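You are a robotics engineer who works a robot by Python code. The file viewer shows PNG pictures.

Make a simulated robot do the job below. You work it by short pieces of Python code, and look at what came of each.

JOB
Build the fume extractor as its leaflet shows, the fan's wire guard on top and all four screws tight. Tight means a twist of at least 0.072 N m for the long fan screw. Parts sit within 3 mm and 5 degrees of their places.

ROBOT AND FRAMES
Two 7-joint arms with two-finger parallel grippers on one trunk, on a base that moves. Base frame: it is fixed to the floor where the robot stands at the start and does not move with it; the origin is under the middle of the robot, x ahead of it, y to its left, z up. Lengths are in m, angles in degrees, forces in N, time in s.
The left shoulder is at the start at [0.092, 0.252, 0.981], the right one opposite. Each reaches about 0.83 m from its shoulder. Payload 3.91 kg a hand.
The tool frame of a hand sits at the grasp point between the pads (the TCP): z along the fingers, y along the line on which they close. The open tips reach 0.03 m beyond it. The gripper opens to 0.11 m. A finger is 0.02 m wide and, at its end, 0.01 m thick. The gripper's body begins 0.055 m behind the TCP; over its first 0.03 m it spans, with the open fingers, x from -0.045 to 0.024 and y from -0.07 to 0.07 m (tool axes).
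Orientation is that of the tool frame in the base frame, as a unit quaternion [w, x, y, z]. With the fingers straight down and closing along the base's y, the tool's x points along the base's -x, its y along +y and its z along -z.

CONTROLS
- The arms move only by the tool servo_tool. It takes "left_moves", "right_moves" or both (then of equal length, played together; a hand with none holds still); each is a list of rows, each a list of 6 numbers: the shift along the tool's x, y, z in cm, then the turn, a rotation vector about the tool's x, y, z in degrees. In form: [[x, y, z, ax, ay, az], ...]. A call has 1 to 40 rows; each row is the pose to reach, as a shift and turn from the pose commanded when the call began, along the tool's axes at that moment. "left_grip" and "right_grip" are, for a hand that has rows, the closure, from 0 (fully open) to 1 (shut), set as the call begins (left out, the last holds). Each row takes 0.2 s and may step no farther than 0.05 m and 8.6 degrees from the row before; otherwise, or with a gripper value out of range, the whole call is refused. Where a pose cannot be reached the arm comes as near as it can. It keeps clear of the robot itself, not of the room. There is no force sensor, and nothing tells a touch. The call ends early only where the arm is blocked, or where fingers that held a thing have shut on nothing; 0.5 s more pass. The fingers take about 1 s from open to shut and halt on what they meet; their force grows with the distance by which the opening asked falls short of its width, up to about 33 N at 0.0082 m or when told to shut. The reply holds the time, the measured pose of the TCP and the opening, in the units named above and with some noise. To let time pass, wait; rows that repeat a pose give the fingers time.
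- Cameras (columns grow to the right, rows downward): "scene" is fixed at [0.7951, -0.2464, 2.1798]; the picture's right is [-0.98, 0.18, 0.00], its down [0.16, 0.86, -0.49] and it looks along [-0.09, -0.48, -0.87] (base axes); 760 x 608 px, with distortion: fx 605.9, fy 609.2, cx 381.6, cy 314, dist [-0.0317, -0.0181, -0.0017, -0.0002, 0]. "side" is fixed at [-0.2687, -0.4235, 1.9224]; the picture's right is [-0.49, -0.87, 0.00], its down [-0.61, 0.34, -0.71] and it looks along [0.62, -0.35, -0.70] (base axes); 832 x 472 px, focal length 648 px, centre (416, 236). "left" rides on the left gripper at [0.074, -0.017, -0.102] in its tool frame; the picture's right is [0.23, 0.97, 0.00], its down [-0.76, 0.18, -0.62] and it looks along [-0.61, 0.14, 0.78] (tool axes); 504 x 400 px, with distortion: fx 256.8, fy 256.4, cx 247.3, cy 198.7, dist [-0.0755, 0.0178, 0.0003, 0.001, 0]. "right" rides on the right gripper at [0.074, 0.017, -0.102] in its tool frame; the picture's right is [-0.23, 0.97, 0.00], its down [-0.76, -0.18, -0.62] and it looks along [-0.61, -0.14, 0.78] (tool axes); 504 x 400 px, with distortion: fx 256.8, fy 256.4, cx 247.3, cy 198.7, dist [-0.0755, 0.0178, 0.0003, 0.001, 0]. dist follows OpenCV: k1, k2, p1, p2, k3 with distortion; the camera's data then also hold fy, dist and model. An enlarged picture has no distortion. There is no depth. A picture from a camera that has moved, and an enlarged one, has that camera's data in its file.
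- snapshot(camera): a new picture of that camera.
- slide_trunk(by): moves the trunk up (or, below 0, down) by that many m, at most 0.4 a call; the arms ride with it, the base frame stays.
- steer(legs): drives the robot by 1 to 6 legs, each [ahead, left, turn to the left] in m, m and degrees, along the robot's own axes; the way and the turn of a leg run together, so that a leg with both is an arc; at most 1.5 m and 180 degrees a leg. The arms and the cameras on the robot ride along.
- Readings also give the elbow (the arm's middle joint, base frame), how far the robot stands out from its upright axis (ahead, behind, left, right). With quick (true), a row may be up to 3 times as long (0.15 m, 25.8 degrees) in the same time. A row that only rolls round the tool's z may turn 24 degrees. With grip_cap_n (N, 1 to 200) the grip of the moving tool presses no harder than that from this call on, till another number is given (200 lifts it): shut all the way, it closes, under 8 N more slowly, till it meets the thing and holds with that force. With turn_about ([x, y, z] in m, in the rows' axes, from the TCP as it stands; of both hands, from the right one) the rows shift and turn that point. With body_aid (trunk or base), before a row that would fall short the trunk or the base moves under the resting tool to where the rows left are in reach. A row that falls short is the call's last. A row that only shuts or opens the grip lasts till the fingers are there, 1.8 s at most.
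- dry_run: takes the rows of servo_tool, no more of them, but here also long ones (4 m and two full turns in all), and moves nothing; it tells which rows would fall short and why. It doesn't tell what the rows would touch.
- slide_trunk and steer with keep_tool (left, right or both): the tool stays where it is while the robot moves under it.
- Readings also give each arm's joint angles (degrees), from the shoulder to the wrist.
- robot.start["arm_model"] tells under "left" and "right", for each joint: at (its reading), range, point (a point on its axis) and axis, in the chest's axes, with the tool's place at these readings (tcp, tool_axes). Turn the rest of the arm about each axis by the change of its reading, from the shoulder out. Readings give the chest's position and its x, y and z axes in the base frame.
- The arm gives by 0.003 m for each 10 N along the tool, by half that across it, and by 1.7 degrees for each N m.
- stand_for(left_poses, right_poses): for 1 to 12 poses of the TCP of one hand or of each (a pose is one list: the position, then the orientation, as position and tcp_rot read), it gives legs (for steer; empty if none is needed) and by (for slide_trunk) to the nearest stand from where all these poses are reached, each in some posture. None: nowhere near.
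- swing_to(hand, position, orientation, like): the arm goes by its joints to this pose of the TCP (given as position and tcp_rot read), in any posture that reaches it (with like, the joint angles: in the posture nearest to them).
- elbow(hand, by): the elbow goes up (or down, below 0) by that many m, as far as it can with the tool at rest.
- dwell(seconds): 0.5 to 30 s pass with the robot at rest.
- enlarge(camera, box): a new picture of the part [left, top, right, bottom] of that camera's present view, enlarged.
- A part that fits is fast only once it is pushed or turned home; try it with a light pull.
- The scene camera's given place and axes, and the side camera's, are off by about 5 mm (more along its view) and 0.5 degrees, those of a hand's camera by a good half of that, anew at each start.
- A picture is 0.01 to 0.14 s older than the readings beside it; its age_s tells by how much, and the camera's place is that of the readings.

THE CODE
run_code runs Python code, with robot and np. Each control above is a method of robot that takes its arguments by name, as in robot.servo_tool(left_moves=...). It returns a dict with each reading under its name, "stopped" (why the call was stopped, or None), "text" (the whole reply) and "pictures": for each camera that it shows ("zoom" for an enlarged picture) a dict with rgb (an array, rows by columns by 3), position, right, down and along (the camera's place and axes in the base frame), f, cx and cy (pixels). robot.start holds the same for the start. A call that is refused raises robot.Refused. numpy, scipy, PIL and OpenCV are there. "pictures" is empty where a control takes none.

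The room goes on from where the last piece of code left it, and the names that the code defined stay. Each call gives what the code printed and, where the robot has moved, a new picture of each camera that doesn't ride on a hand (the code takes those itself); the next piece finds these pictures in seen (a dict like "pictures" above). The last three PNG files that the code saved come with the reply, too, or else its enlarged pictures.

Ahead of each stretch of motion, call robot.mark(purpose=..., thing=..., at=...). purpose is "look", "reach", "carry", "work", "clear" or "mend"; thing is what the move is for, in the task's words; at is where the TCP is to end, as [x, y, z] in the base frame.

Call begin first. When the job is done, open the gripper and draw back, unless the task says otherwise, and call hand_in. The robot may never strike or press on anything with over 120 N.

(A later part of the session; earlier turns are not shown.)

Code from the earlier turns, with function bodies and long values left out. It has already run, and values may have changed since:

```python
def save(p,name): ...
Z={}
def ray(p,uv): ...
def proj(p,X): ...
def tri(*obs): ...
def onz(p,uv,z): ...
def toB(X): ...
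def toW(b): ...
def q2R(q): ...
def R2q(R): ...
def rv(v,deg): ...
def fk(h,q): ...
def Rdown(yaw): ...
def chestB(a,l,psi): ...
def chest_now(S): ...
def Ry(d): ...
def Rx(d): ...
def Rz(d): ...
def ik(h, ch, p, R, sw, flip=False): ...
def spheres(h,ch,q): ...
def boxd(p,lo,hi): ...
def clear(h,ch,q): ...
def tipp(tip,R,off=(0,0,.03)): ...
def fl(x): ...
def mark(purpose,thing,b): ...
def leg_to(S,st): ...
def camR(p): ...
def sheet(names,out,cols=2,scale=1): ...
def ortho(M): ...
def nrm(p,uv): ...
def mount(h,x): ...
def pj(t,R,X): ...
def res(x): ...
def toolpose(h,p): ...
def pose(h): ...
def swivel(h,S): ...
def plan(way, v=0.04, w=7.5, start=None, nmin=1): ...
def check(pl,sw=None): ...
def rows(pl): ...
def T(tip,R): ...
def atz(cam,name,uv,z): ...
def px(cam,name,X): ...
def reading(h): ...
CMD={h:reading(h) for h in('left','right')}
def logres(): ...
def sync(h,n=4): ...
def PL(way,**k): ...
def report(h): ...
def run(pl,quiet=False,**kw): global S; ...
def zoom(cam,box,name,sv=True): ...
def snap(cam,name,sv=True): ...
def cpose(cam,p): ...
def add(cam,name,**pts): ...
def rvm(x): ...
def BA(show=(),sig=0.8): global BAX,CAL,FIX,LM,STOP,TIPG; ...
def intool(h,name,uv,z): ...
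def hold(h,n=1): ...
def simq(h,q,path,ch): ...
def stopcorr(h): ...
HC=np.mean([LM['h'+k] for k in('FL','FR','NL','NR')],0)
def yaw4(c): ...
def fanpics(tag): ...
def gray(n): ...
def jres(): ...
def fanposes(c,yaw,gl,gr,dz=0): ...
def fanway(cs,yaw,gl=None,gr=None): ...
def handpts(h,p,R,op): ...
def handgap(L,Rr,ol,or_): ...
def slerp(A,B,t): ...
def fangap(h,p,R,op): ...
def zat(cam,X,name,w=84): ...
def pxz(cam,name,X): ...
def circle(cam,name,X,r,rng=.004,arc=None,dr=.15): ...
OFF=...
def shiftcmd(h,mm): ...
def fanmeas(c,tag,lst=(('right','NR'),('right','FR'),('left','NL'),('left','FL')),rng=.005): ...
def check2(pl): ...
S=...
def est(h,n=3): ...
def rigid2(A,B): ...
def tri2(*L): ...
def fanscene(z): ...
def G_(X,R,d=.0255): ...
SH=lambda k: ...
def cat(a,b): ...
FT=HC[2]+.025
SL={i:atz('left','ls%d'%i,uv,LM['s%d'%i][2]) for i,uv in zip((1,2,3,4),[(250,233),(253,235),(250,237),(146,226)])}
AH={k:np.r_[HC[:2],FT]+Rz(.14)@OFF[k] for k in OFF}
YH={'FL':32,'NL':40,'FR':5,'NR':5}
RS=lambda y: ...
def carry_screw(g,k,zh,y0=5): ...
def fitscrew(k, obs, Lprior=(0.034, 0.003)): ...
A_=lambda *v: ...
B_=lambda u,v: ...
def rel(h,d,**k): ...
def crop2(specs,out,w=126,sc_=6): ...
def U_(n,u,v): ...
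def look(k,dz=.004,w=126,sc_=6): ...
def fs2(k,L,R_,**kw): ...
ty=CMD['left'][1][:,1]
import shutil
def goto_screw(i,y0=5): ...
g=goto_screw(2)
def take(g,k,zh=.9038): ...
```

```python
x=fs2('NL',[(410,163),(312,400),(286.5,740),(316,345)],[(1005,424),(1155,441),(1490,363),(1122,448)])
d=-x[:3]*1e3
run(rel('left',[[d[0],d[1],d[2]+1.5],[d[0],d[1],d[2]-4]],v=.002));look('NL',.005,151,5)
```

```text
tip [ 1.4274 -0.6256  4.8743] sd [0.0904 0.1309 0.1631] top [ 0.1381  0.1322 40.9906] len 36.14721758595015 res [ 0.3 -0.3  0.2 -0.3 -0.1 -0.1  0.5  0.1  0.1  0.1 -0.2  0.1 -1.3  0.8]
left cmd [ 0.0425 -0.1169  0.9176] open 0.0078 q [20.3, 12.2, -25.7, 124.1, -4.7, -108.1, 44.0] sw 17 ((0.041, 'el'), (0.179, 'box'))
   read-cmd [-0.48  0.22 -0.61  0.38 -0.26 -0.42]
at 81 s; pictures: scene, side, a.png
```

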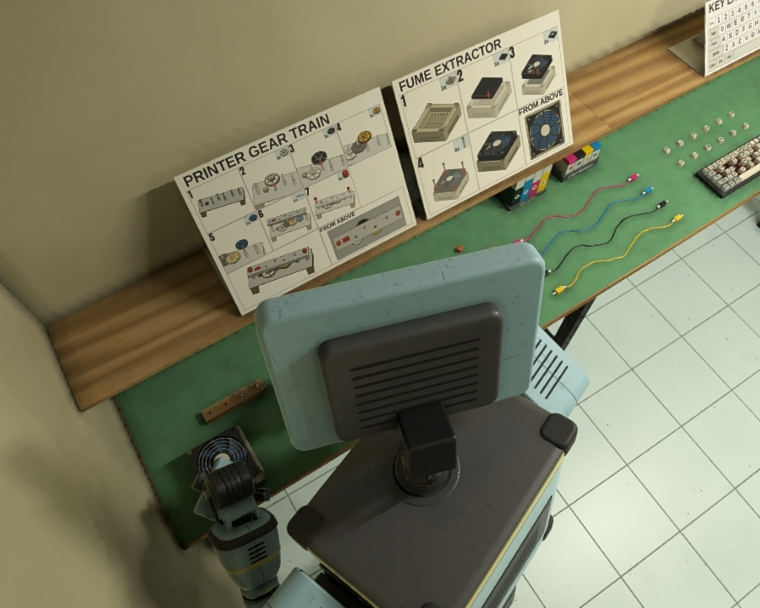

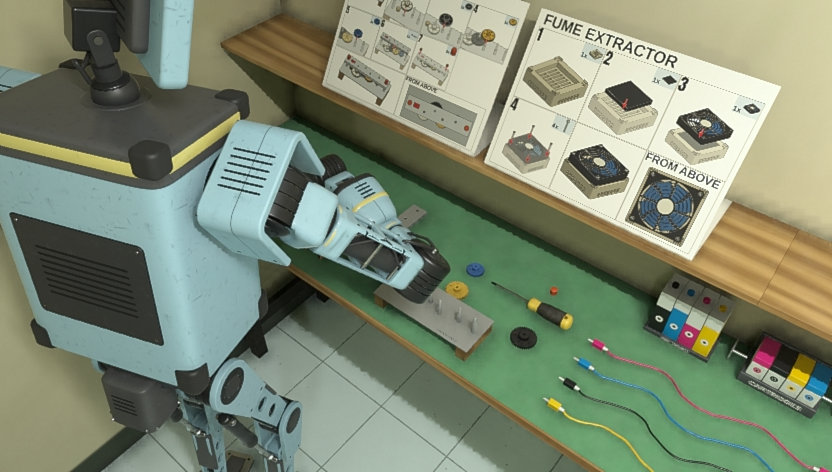

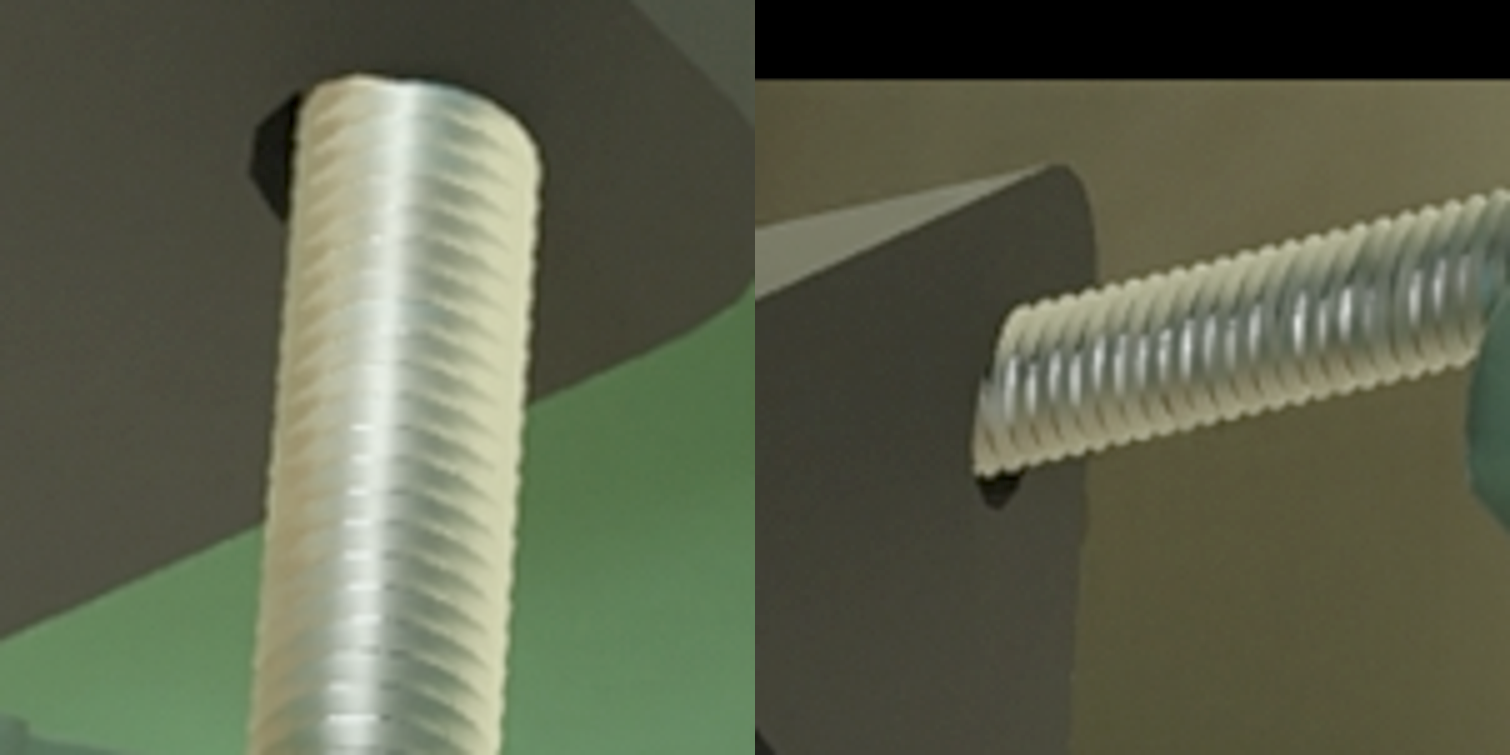

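```python
run(rel('left',[[.7,-.25,-3],[.7,-.25,-19]],v=.004));look('NL',.005,151,5)
```

```text
left cmd [ 0.0432 -0.1171  0.8986] open 0.0078 q [19.0, 13.1, -26.6, 122.0, -4.7, -104.6, 45.5] sw 18 ((0.039, 'el'), (0.187, 'box'))
   read-cmd [-0.33  0.82 -0.24  0.38 -0.26 -0.42]
at 82 s; pictures: scene, side, a.png
```

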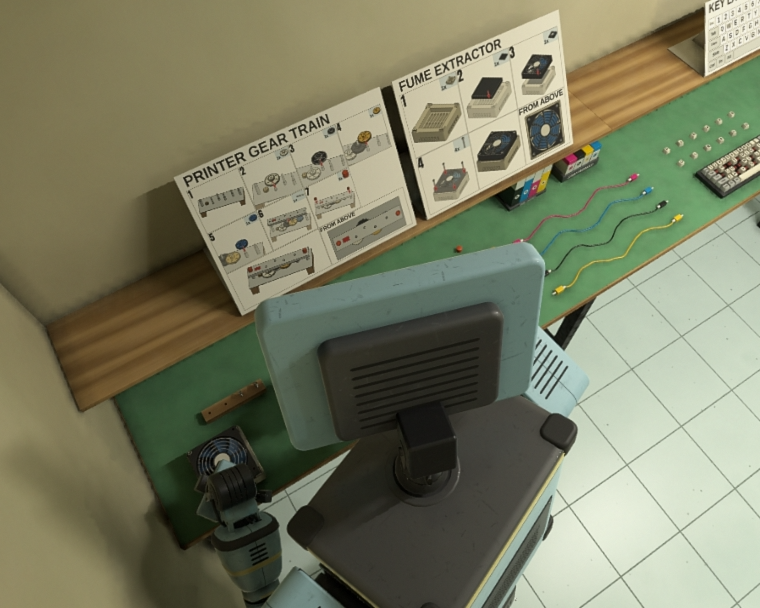

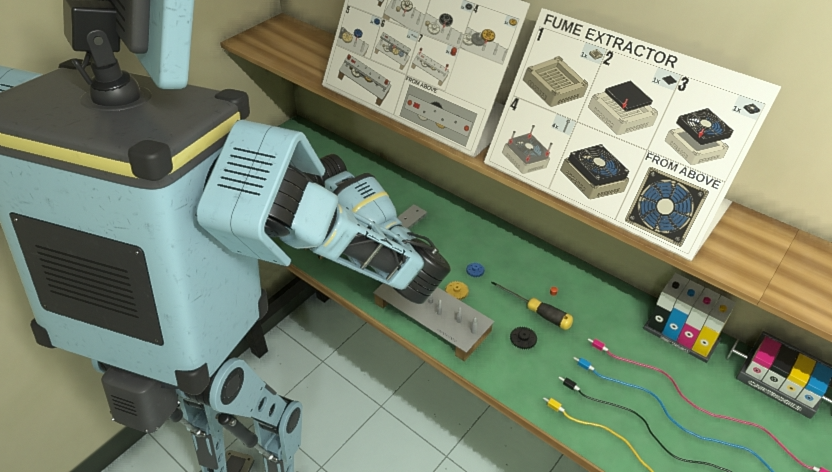

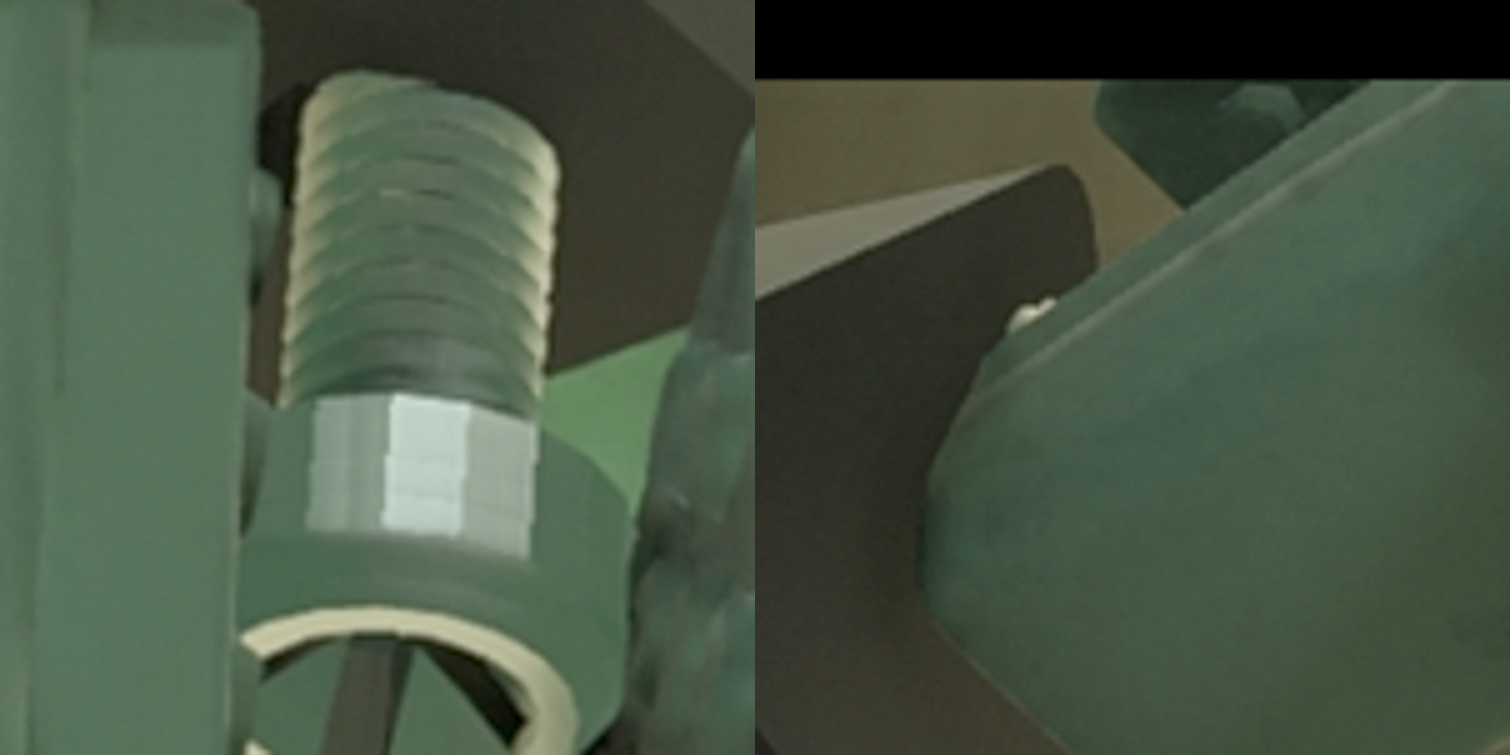

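```python
mark('clear','long fan screw',CMD['left'][0]);run(hold('left'),left_grip=1-.024/.11);look('NL',.005,189,4)
```

```text
left cmd [ 0.0432 -0.1171  0.8986] open 0.0241 q [19.0, 13.1, -26.6, 122.0, -4.7, -104.6, 45.5] sw 18 ((0.039, 'el'), (0.187, 'box'))
   read-cmd [-0.39  0.84 -0.29  0.38 -0.26 -0.42]
at 83 s; pictures: scene, side, a.png
```

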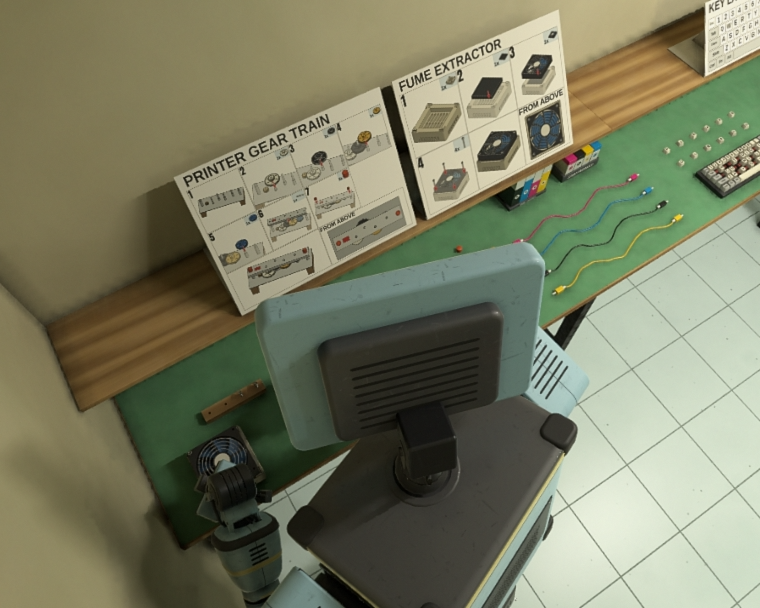

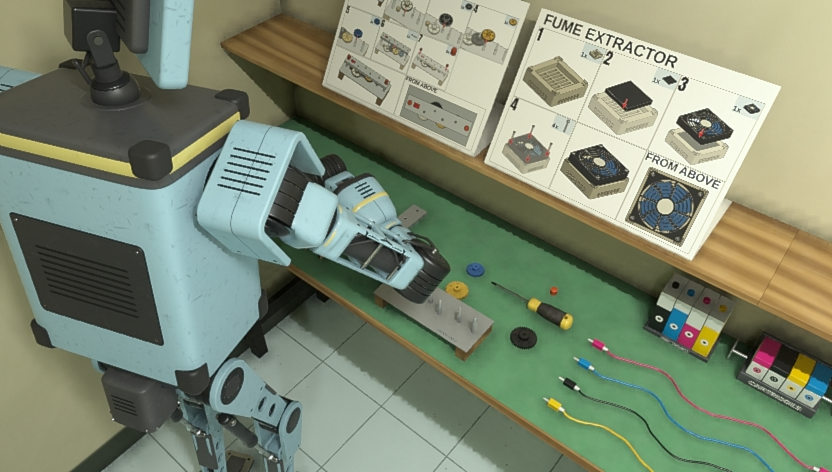

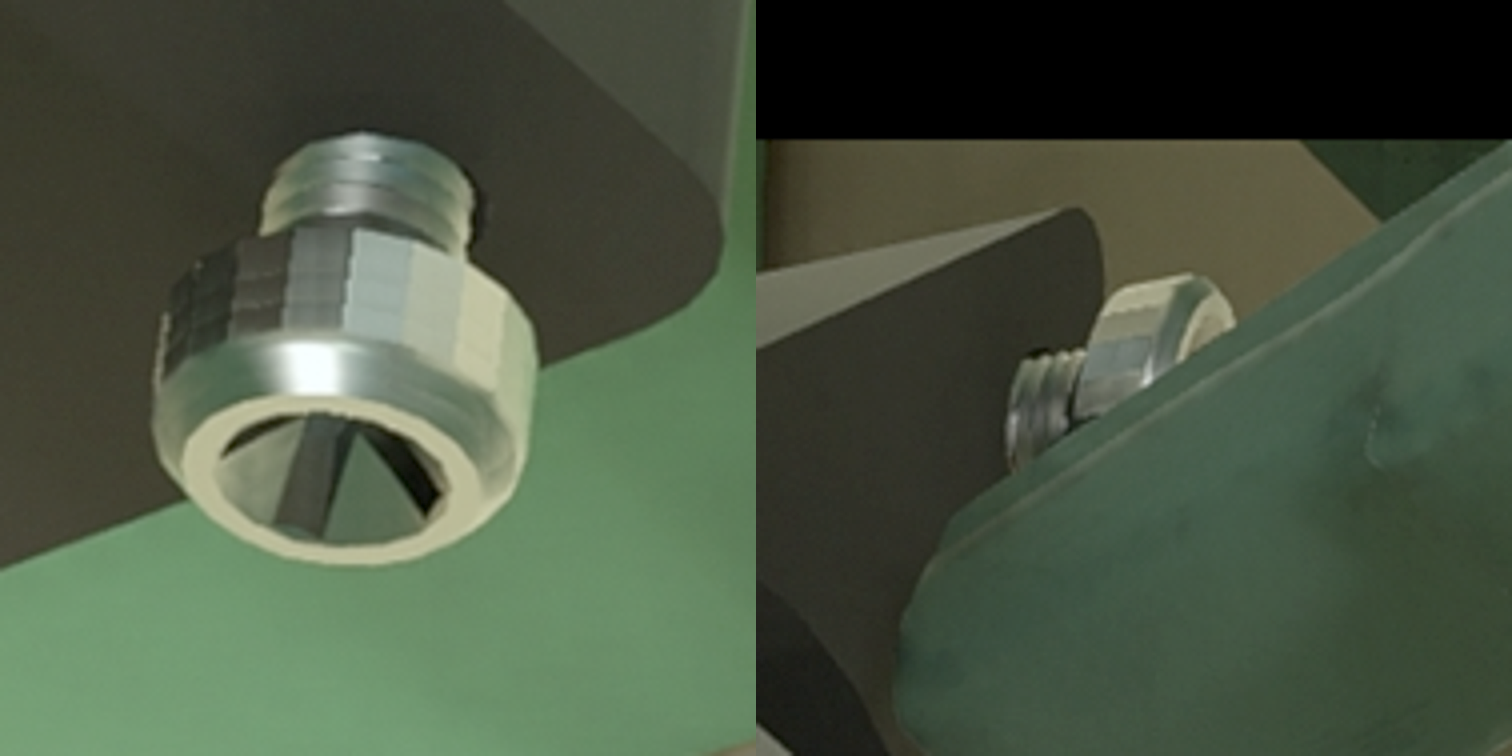

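```python
g=goto_screw(3,-10)
```

```text
hand gap (np.float64(0.048), 'cam', 'f+') fan gap 0.012066035488342397
left 15 rows wall (0.038, 'el') shelf (0.05, 'w2') end q [ 44.  -1. -40.  78.  15. -78.  11.] margin [ 86.  22. 107.  20. 148.   7. 127.]
every row is in reach
left cmd [ 0.2314 -0.2643  0.8607] open 0.0241 q [43.8, -1.7, -40.1, 78.0, 14.7, -78.1, 10.7] sw 21 ((0.082, 'el'), (0.06, 'w2'))
   read-cmd [-0.17 -0.41  1.02  0.51  0.16  0.11]
[252.7782 217.7434]
at 86 s; pictures: scene, side, a.png
```

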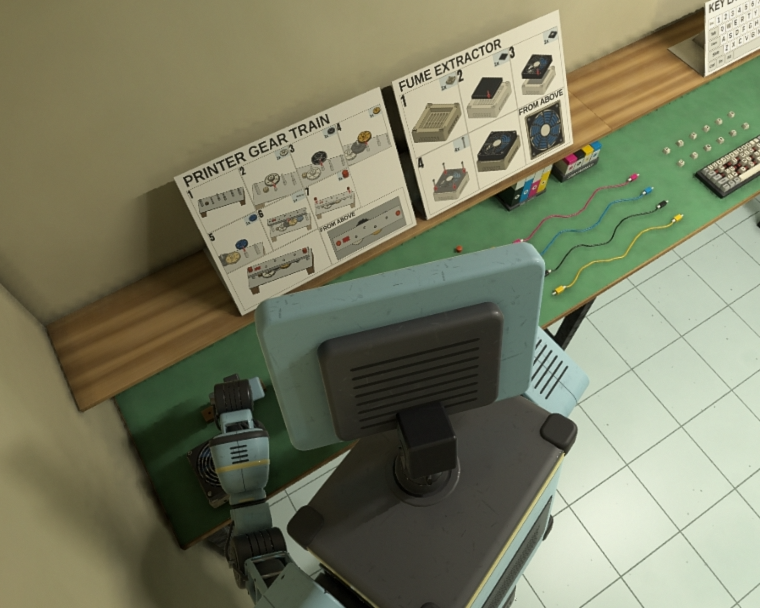

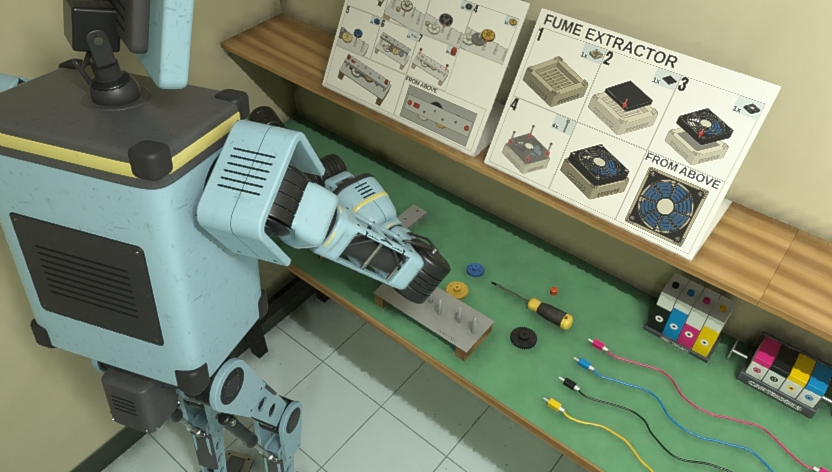

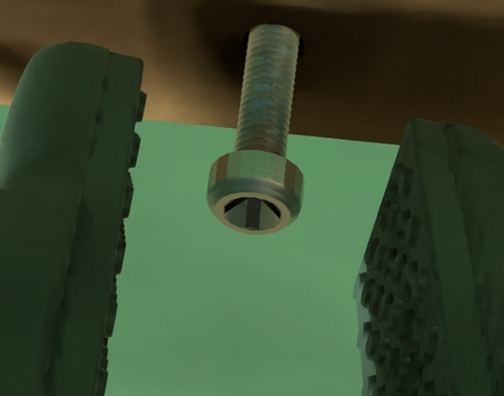

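```python
YH['FR']=-3;YH['NR']=5
def take(g,k,y0,zh=.9030):
    run(hold('left'),left_grip=1,grip_cap_n=22)
    if not .006<S['left_opening']<.012:return
    pl=carry_screw(g,k,zh,y0);gap=min(handgap(a,CMD['right'],.008,.028) for a in pl[1]['left']);print(gap)
    if check2(pl)>.012 and gap[0]>.012:
        mark('carry','long fan screw',pl[1]['left'][-1][0]-[0,0,.026]);run(pl);look(k,.005,151,5)
take(g,'FR',-10)
```

```text
left cmd [ 0.2314 -0.2643  0.8607] open 0.008 q [43.5, -1.5, -40.0, 78.4, 14.7, -77.8, 10.7] sw 21 ((0.081, 'el'), (0.062, 'w2'))
   read-cmd [-0.92 -0.64  0.84  0.07 -0.15 -0.22]
(np.float64(0.046), 'body', 'body')
left 11 rows wall (0.04, 'el') shelf (0.042, 'w2') end q [ 36.   8. -35. 107.  15. -96.  18.] margin [102.  21. 107.  37. 148.  19. 154.]
every row is in reach
left cmd [ 0.1465 -0.2142  0.9257] open 0.008 q [36.2, 8.5, -36.1, 107.3, 15.3, -95.9, 18.2] sw 23 ((0.037, 'el'), (0.086, 'box'))
   read-cmd [ 0.02  0.44 -0.38  0.07 -0.19 -0.24]
at 90 s; pictures: scene, side, a.png
```

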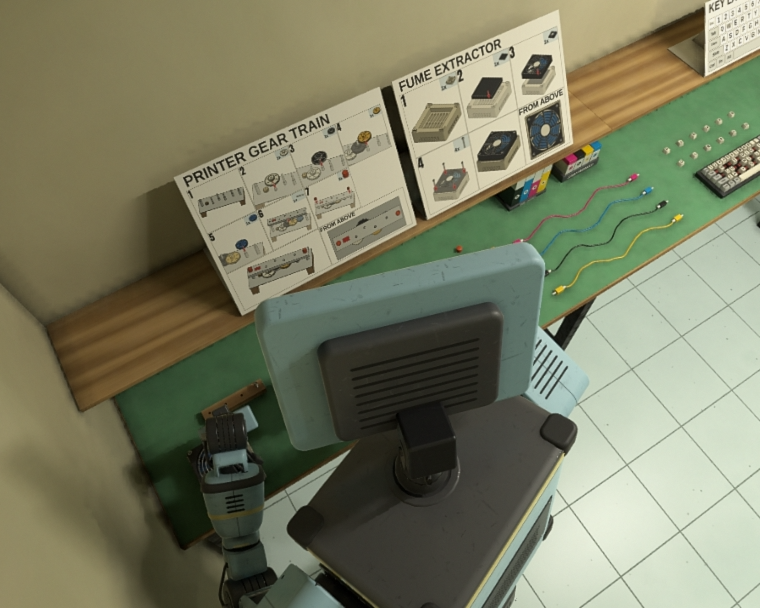

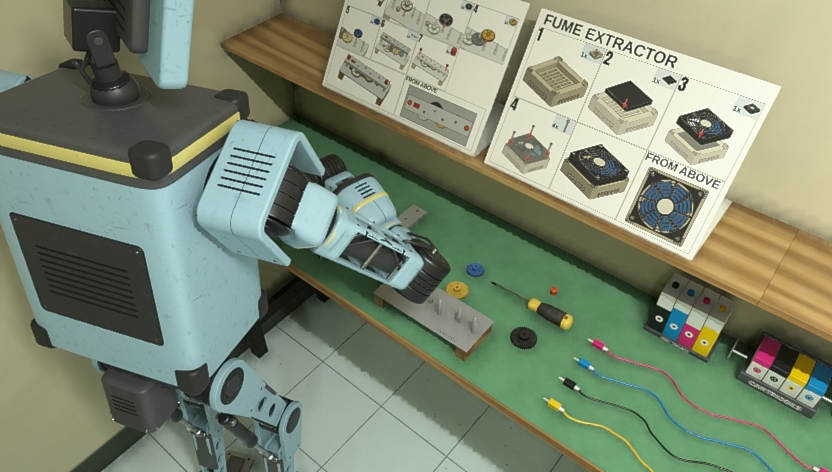

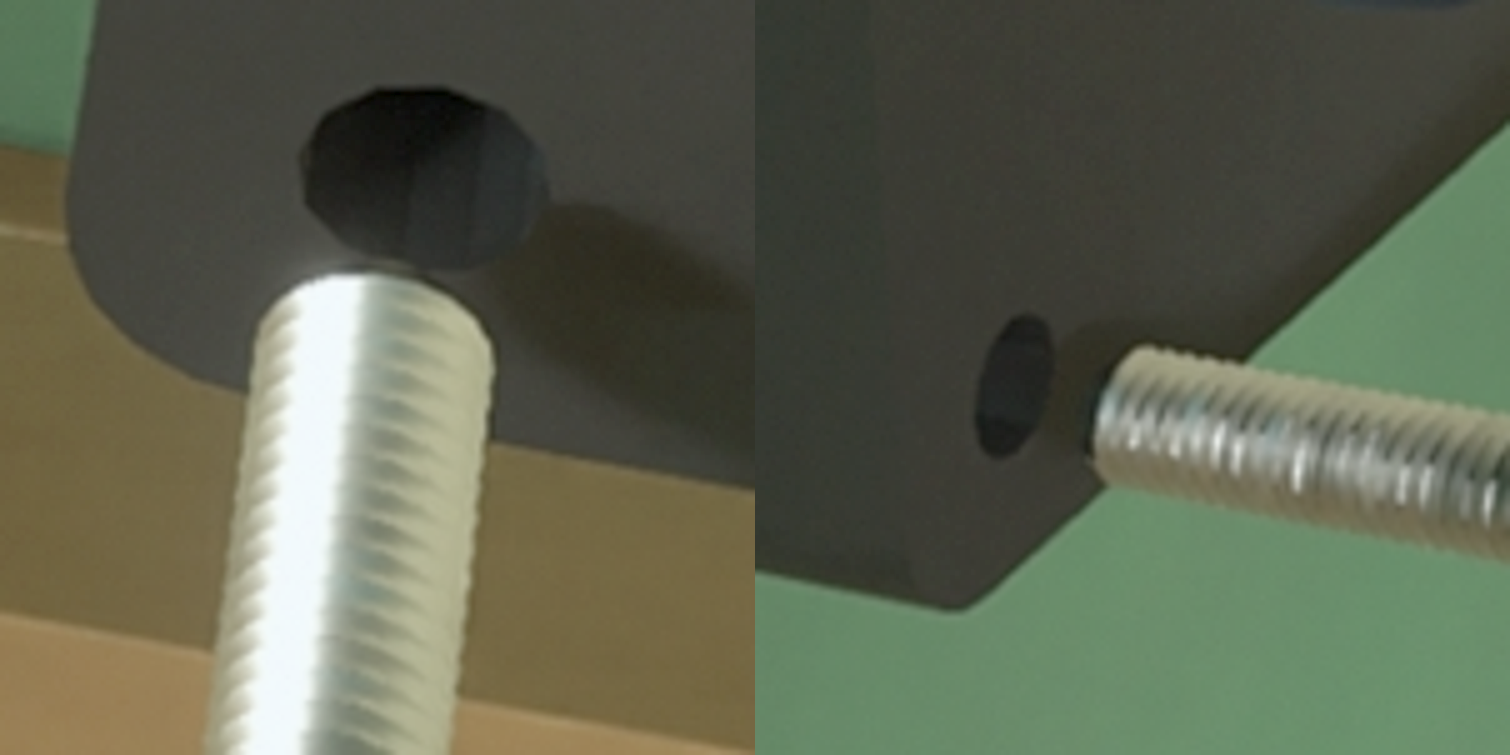

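```python
x=fs2('FR',[(425,179),(370,400),(329,740),(380,322)],[(1015,386),(1135,417),(1490,483),(1107,411)])
d=-x[:3]*1e3*[.8,.8,1]
run(rel('left',[[d[0],d[1],d[2]+1.5],[d[0],d[1],d[2]-4],[d[0],d[1],d[2]-22.5]],v=.003));look('FR',.005,189,4)
```

```text
tip [-0.0132 -0.5738  4.16  ] sd [0.1213 0.068  0.1627] top [ 0.0695 -0.3293 40.2944] len 36.13527188679286 res [ 0.1 -0.  -0.  -0.1 -0.   0.   0.2  0.2  0.1 -0.3 -0.2  0.1  0.1  0.2]
left cmd [ 0.1465 -0.2137  0.8991] open 0.008 q [34.1, 9.0, -36.8, 105.0, 14.3, -91.7, 17.8] sw 23 ((0.038, 'el'), (0.106, 'box'))
   read-cmd [-0.56 -1.22 -0.22  0.19  0.04 -0.15]
at 92 s; pictures: scene, side, a.png
```

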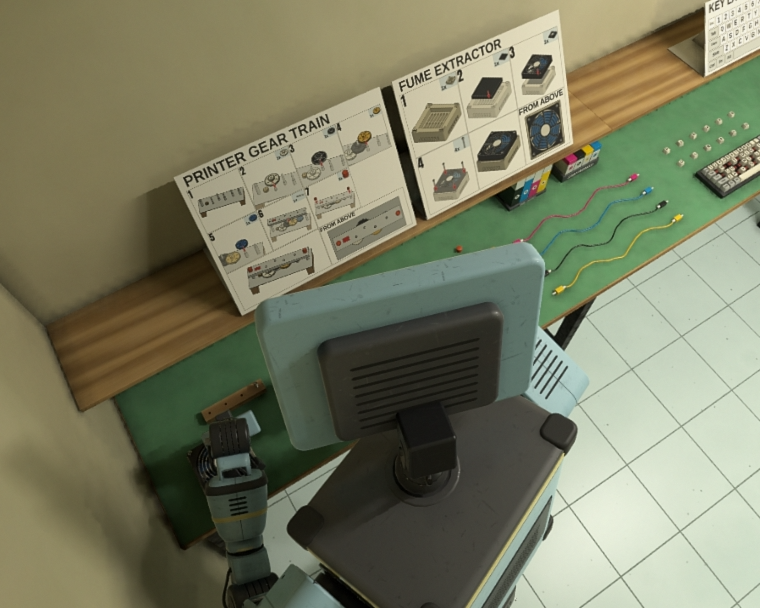

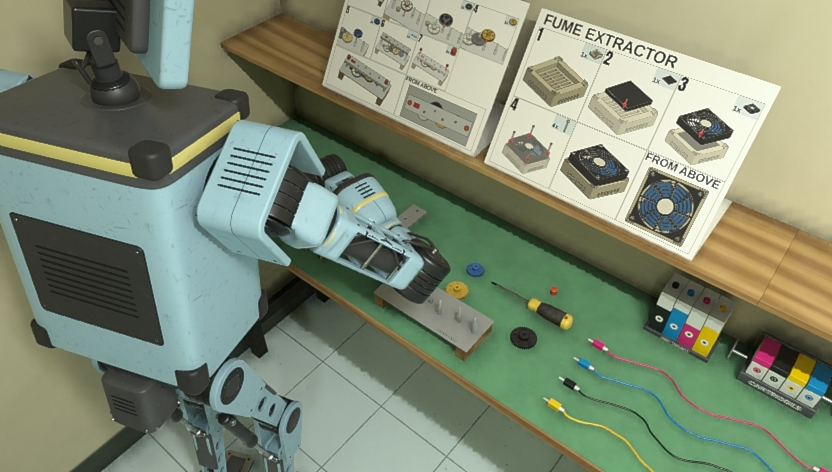

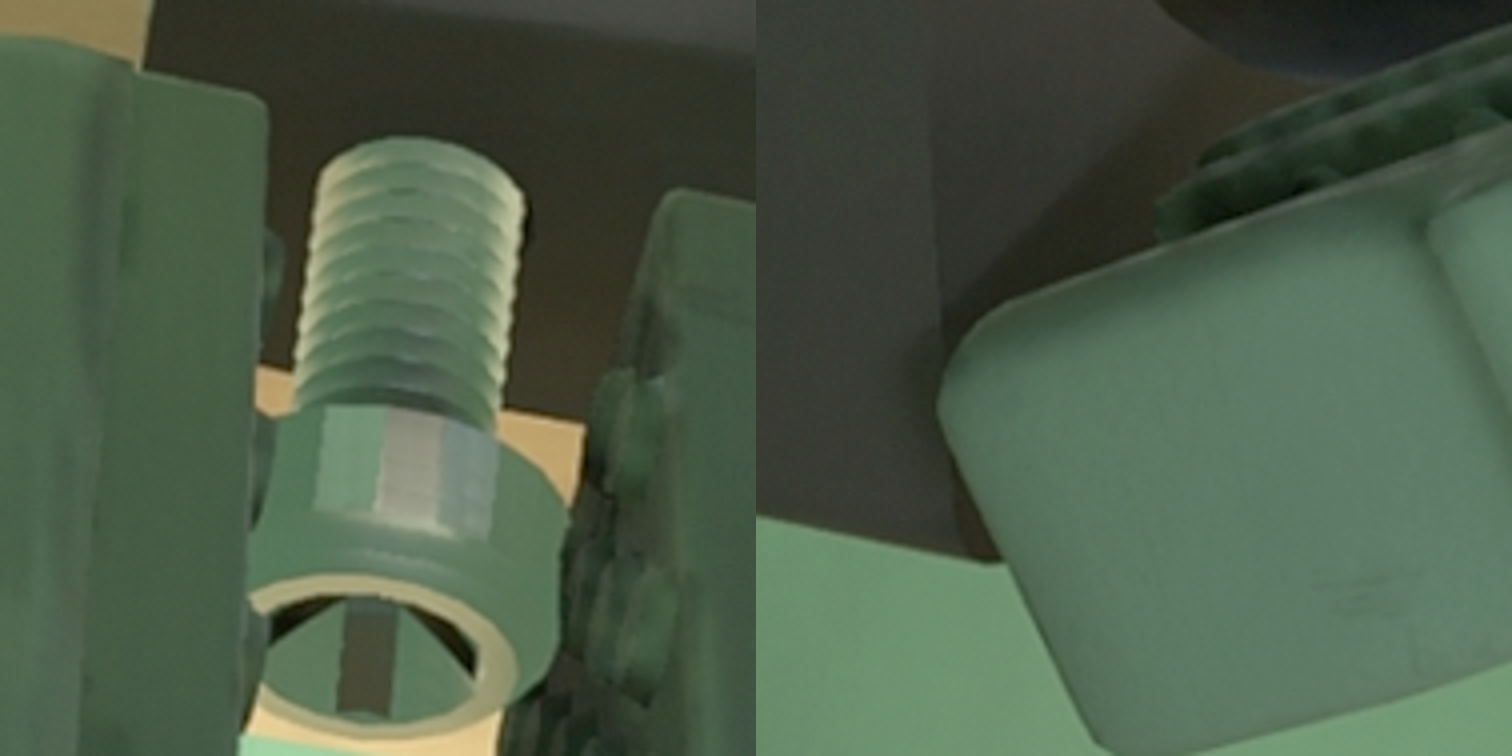

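```python
mark('clear','long fan screw',CMD['left'][0]);run(hold('left'),left_grip=1-.024/.11);look('FR',.005,189,3);shutil.copy('a.png','b.png')
g=goto_screw(4,-22)
```

```text
left cmd [ 0.1465 -0.2137  0.8991] open 0.0242 q [34.1, 9.1, -36.8, 104.9, 14.2, -91.6, 17.8] sw 23 ((0.038, 'el'), (0.107, 'box'))
   read-cmd [-0.69 -1.11 -0.64  0.07  0.07 -0.34]
hand gap (np.float64(0.034), 'cam', 'f+') fan gap 0.01263971737273335
left 10 rows wall (0.037, 'el') shelf (0.044, 'w2') end q [ 46.  -3. -43.  76.  21. -76.   2.] margin [101.  20. 104.  38. 143.  21. 154.]
every row is in reach
left cmd [ 0.2323 -0.3041  0.8607] open 0.0242 q [45.4, -3.1, -43.3, 75.6, 20.6, -76.1, 1.7] sw 23 ((0.089, 'el'), (0.058, 'w2'))
   read-cmd [-1.52 -1.   -0.69  0.12  0.05 -0.33]
[252.7782 217.7434]
at 95 s; pictures: scene, side, b.png, a.png
```

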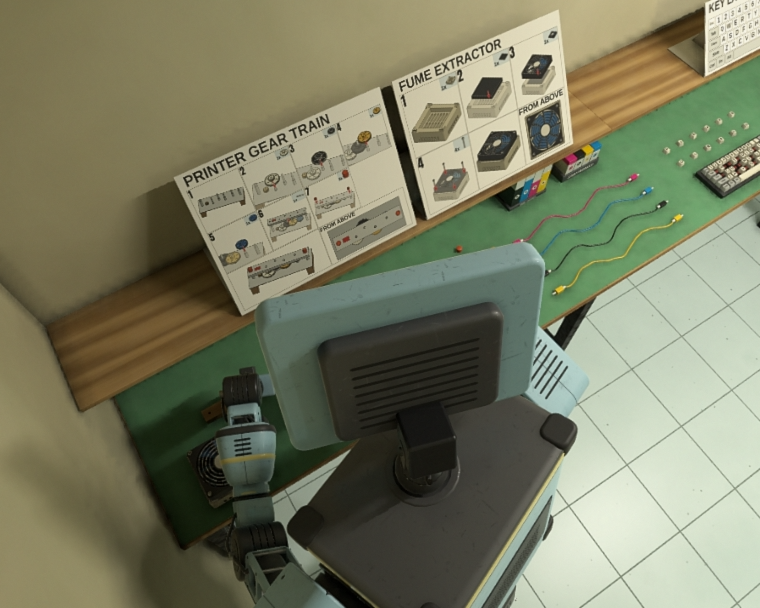

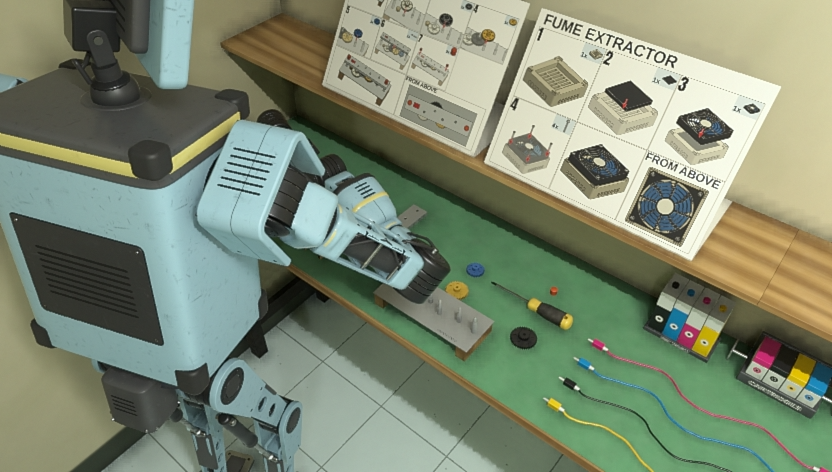

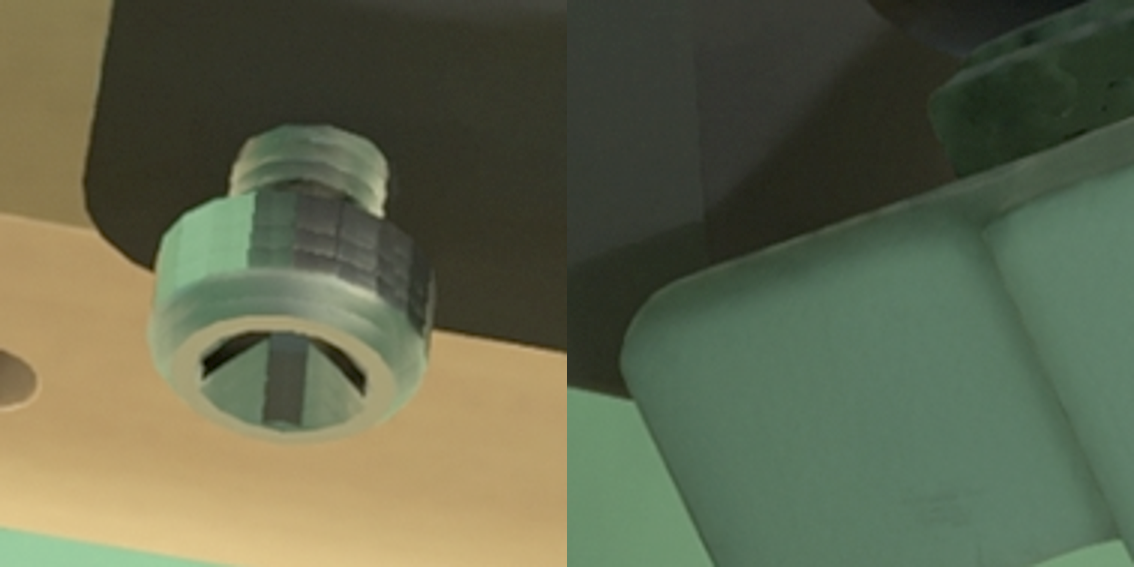

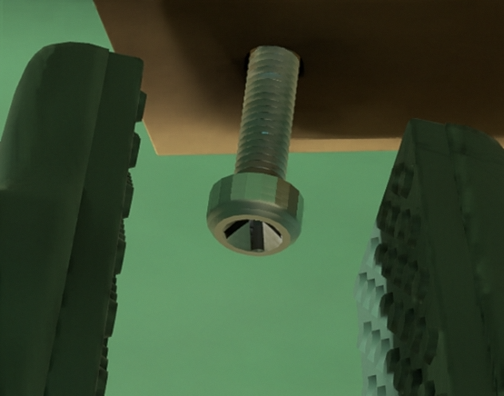

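```python
def carry_screw(g,k,zh,y0=5):
    tg=np.r_[AH[k][:2],zh];y=YH[k]
    ways=[G_(g+[0,0,.012],RS(y0)),G_(g+[0,0,.028],RS(y0)),G_(np.r_[g[:2]+[-.008,.02],zh-.008],RS(y0+4)),G_([.16,-.222,zh+.013],RS(y-12)),G_([.075,-.215,zh+.008],RS(y-2)),G_(tg,RS(y))]
    return PL({'left':ways},v=.018,w=5)
YH['NR']=12
take(g,'NR',-22,.9018)
```

```text
left cmd [ 0.2323 -0.3041  0.8607] open 0.0079 q [45.4, -3.1, -43.4, 75.6, 20.6, -76.1, 1.7] sw 23 ((0.089, 'el'), (0.058, 'w2'))
   read-cmd [-1.59 -1.19 -0.73  0.12  0.05 -0.33]
(np.float64(0.034), 'cam', 'f+')
left 17 rows wall (0.045, 'el') shelf (0.035, 'w2') end q [  22.   12.  -38.  128.    3. -106.   33.] margin [ 88.  20. 104.  16. 143.   9. 139.]
every row is in reach
left cmd [ 0.0418 -0.2175  0.9245] open 0.0079 q [22.1, 12.6, -38.8, 128.0, 2.5, -105.8, 33.4] sw 19 ((0.042, 'el'), (0.177, 'box'))
   read-cmd [-2.36  0.2   0.3   0.54 -0.09 -0.35]
at 100 s; pictures: scene, side, a.png
```

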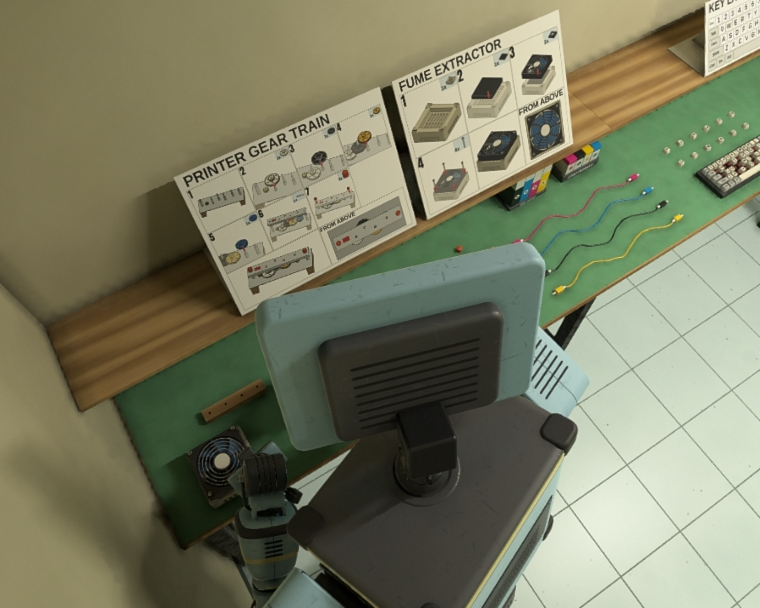

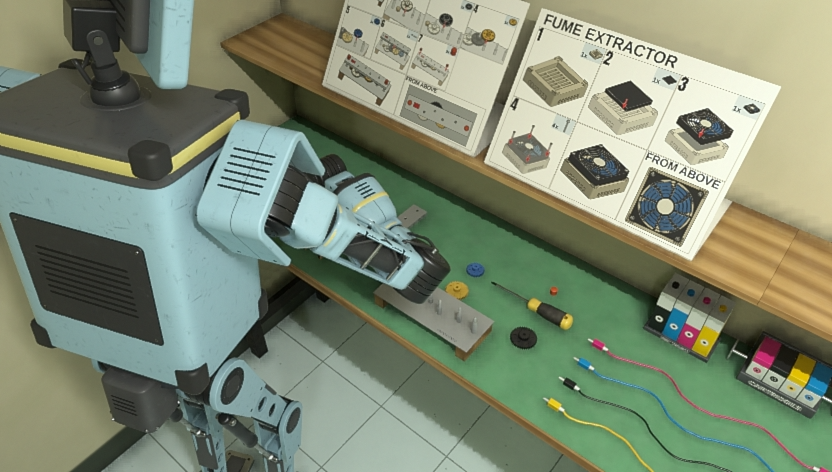

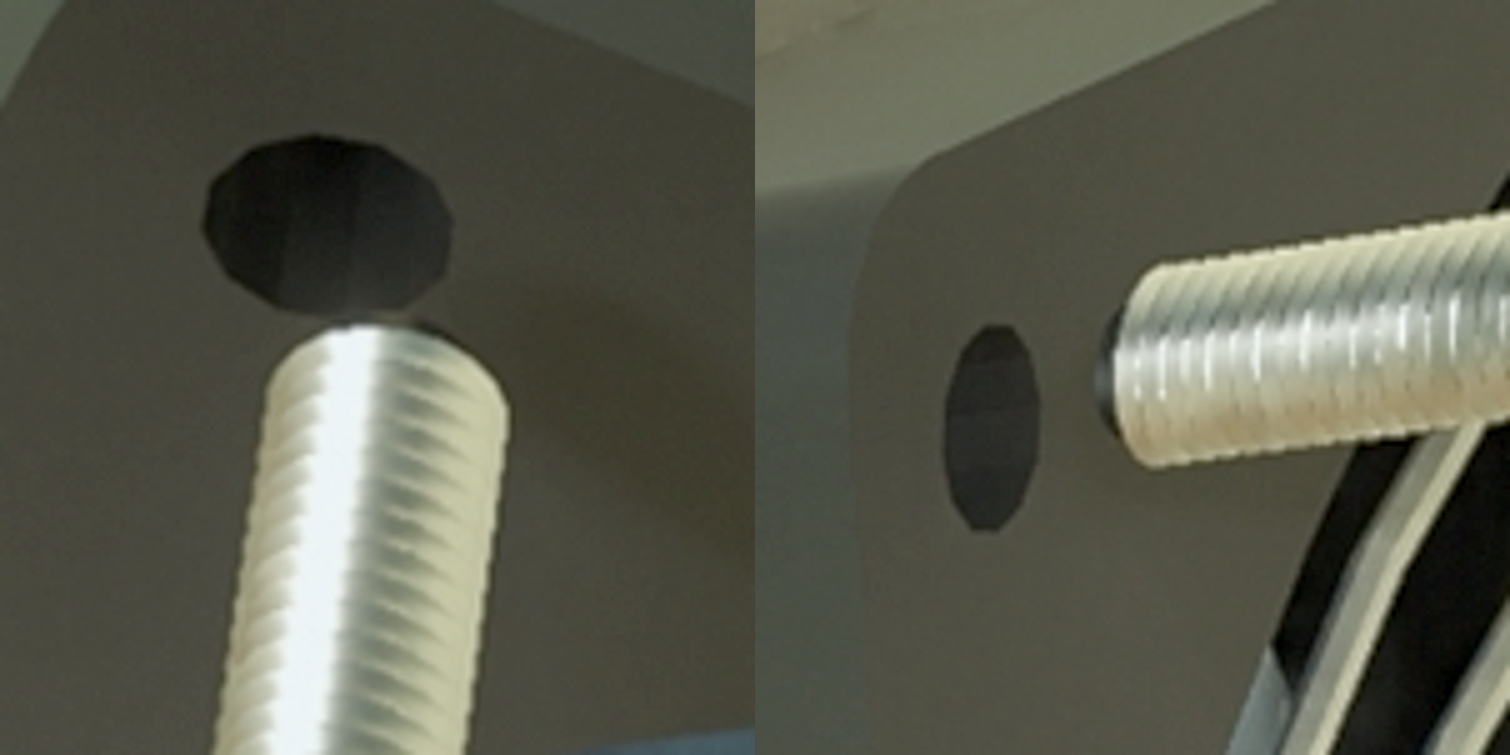

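```python
x=fs2('NR',[(328,226),(383,450),(340,740),(391,376)],[(992,428),(1165,366),(1490,317),(1127,372)])
d=-x[:3]*1e3*[.8,.8,1]
run(rel('left',[[d[0],d[1],d[2]+1.5],[d[0],d[1],d[2]-4]],v=.002));look('NR',.005,151,5)
```

```text
tip [-0.6911  1.6054  3.8514] sd [0.0751 0.0768 0.1404] top [-0.8371  0.9216 39.6149] len 35.770426521390775 res [-0.3  0.1  0.3 -0.5 -0.1 -0.2  0.6 -0.1 -0.7  0.8  0.3 -0.2 -0.1 -0.7]
left cmd [ 0.0423 -0.2188  0.9167] open 0.0079 q [21.6, 12.7, -39.1, 127.0, 2.1, -104.3, 33.6] sw 19 ((0.043, 'el'), (0.179, 'box'))
   read-cmd [-1.27  0.99 -0.54  0.47 -0.01 -0.36]
at 102 s; pictures: scene, side, a.png
```

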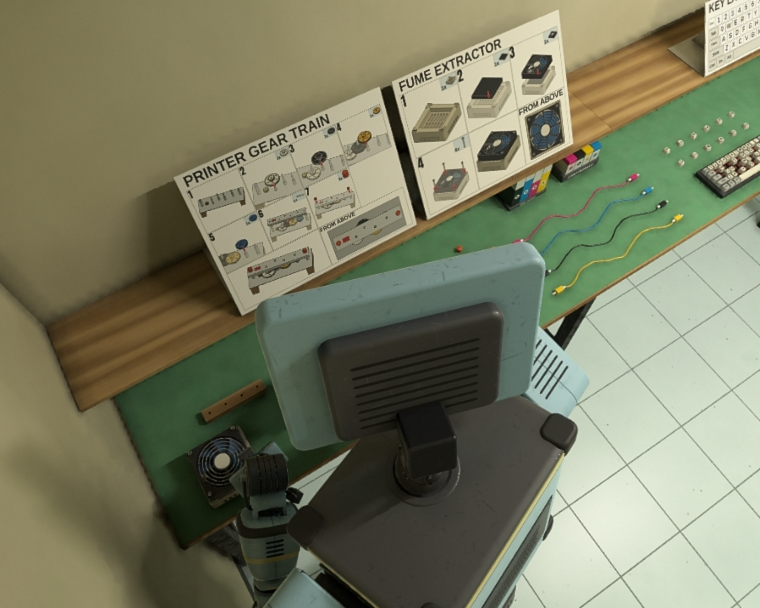

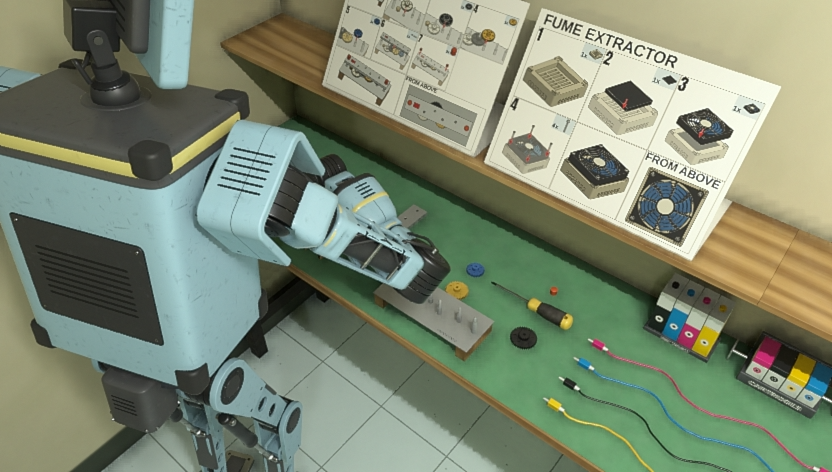

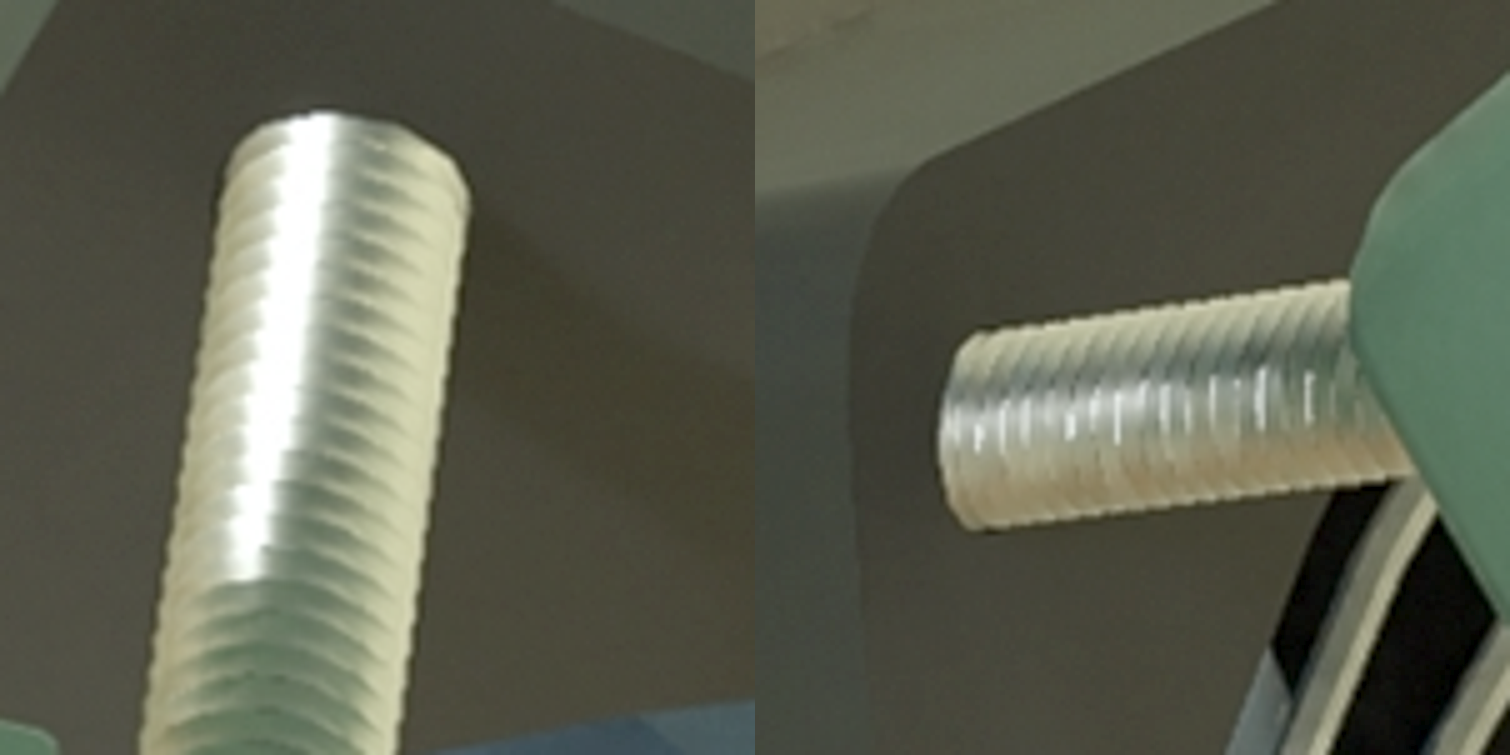

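```python
run(rel('left',[[0,0,-17.5]],v=.004))
mark('clear','long fan screw',CMD['left'][0]);run(hold('left'),left_grip=1-.024/.11)
for k in OFF:zat('right',AH[k]+[0,0,.004],'v'+k)
zat('left',AH['NR']+[0,0,.004],'a1')
crop2([('right','v'+k,AH[k]+[0,0,.004]) for k in('FL','NL','FR')]+[('left','a1',AH['NR']+[0,0,.004])],'a.png',126,3)
crop2([('right','v'+k,AH[k]+[0,0,.004]) for k in('FL','FR')],'b.png',94,8)
for k in('FL','FR'):
    u0,v0,s,o=Z['v'+k]['crop'];print(k,[(np.round((pxz('right','v'+k,AH[k]+[0,0,z])-pxz('right','v'+k,AH[k]))*s)) for z in(.004,.008)])
```

```text
left cmd [ 0.0423 -0.2188  0.8992] open 0.0079 q [20.1, 13.3, -39.5, 125.1, 1.4, -100.9, 33.8] sw 19 ((0.043, 'el'), (0.187, 'box'))
   read-cmd [-0.87 -0.53  0.34  0.47 -0.01 -0.36]
left cmd [ 0.0423 -0.2188  0.8992] open 0.0238 q [20.1, 13.4, -39.5, 125.1, 1.4, -100.9, 33.8] sw 19 ((0.042, 'el'), (0.187, 'box'))
   read-cmd [-0.92 -0.51  0.34  0.47 -0.01 -0.36]
FL [array([143.,   9.]), array([288.,  19.])]
FR [array([156.,  29.]), array([315.,  59.])]
at 104 s; pictures: scene, side, a.png, b.png
```

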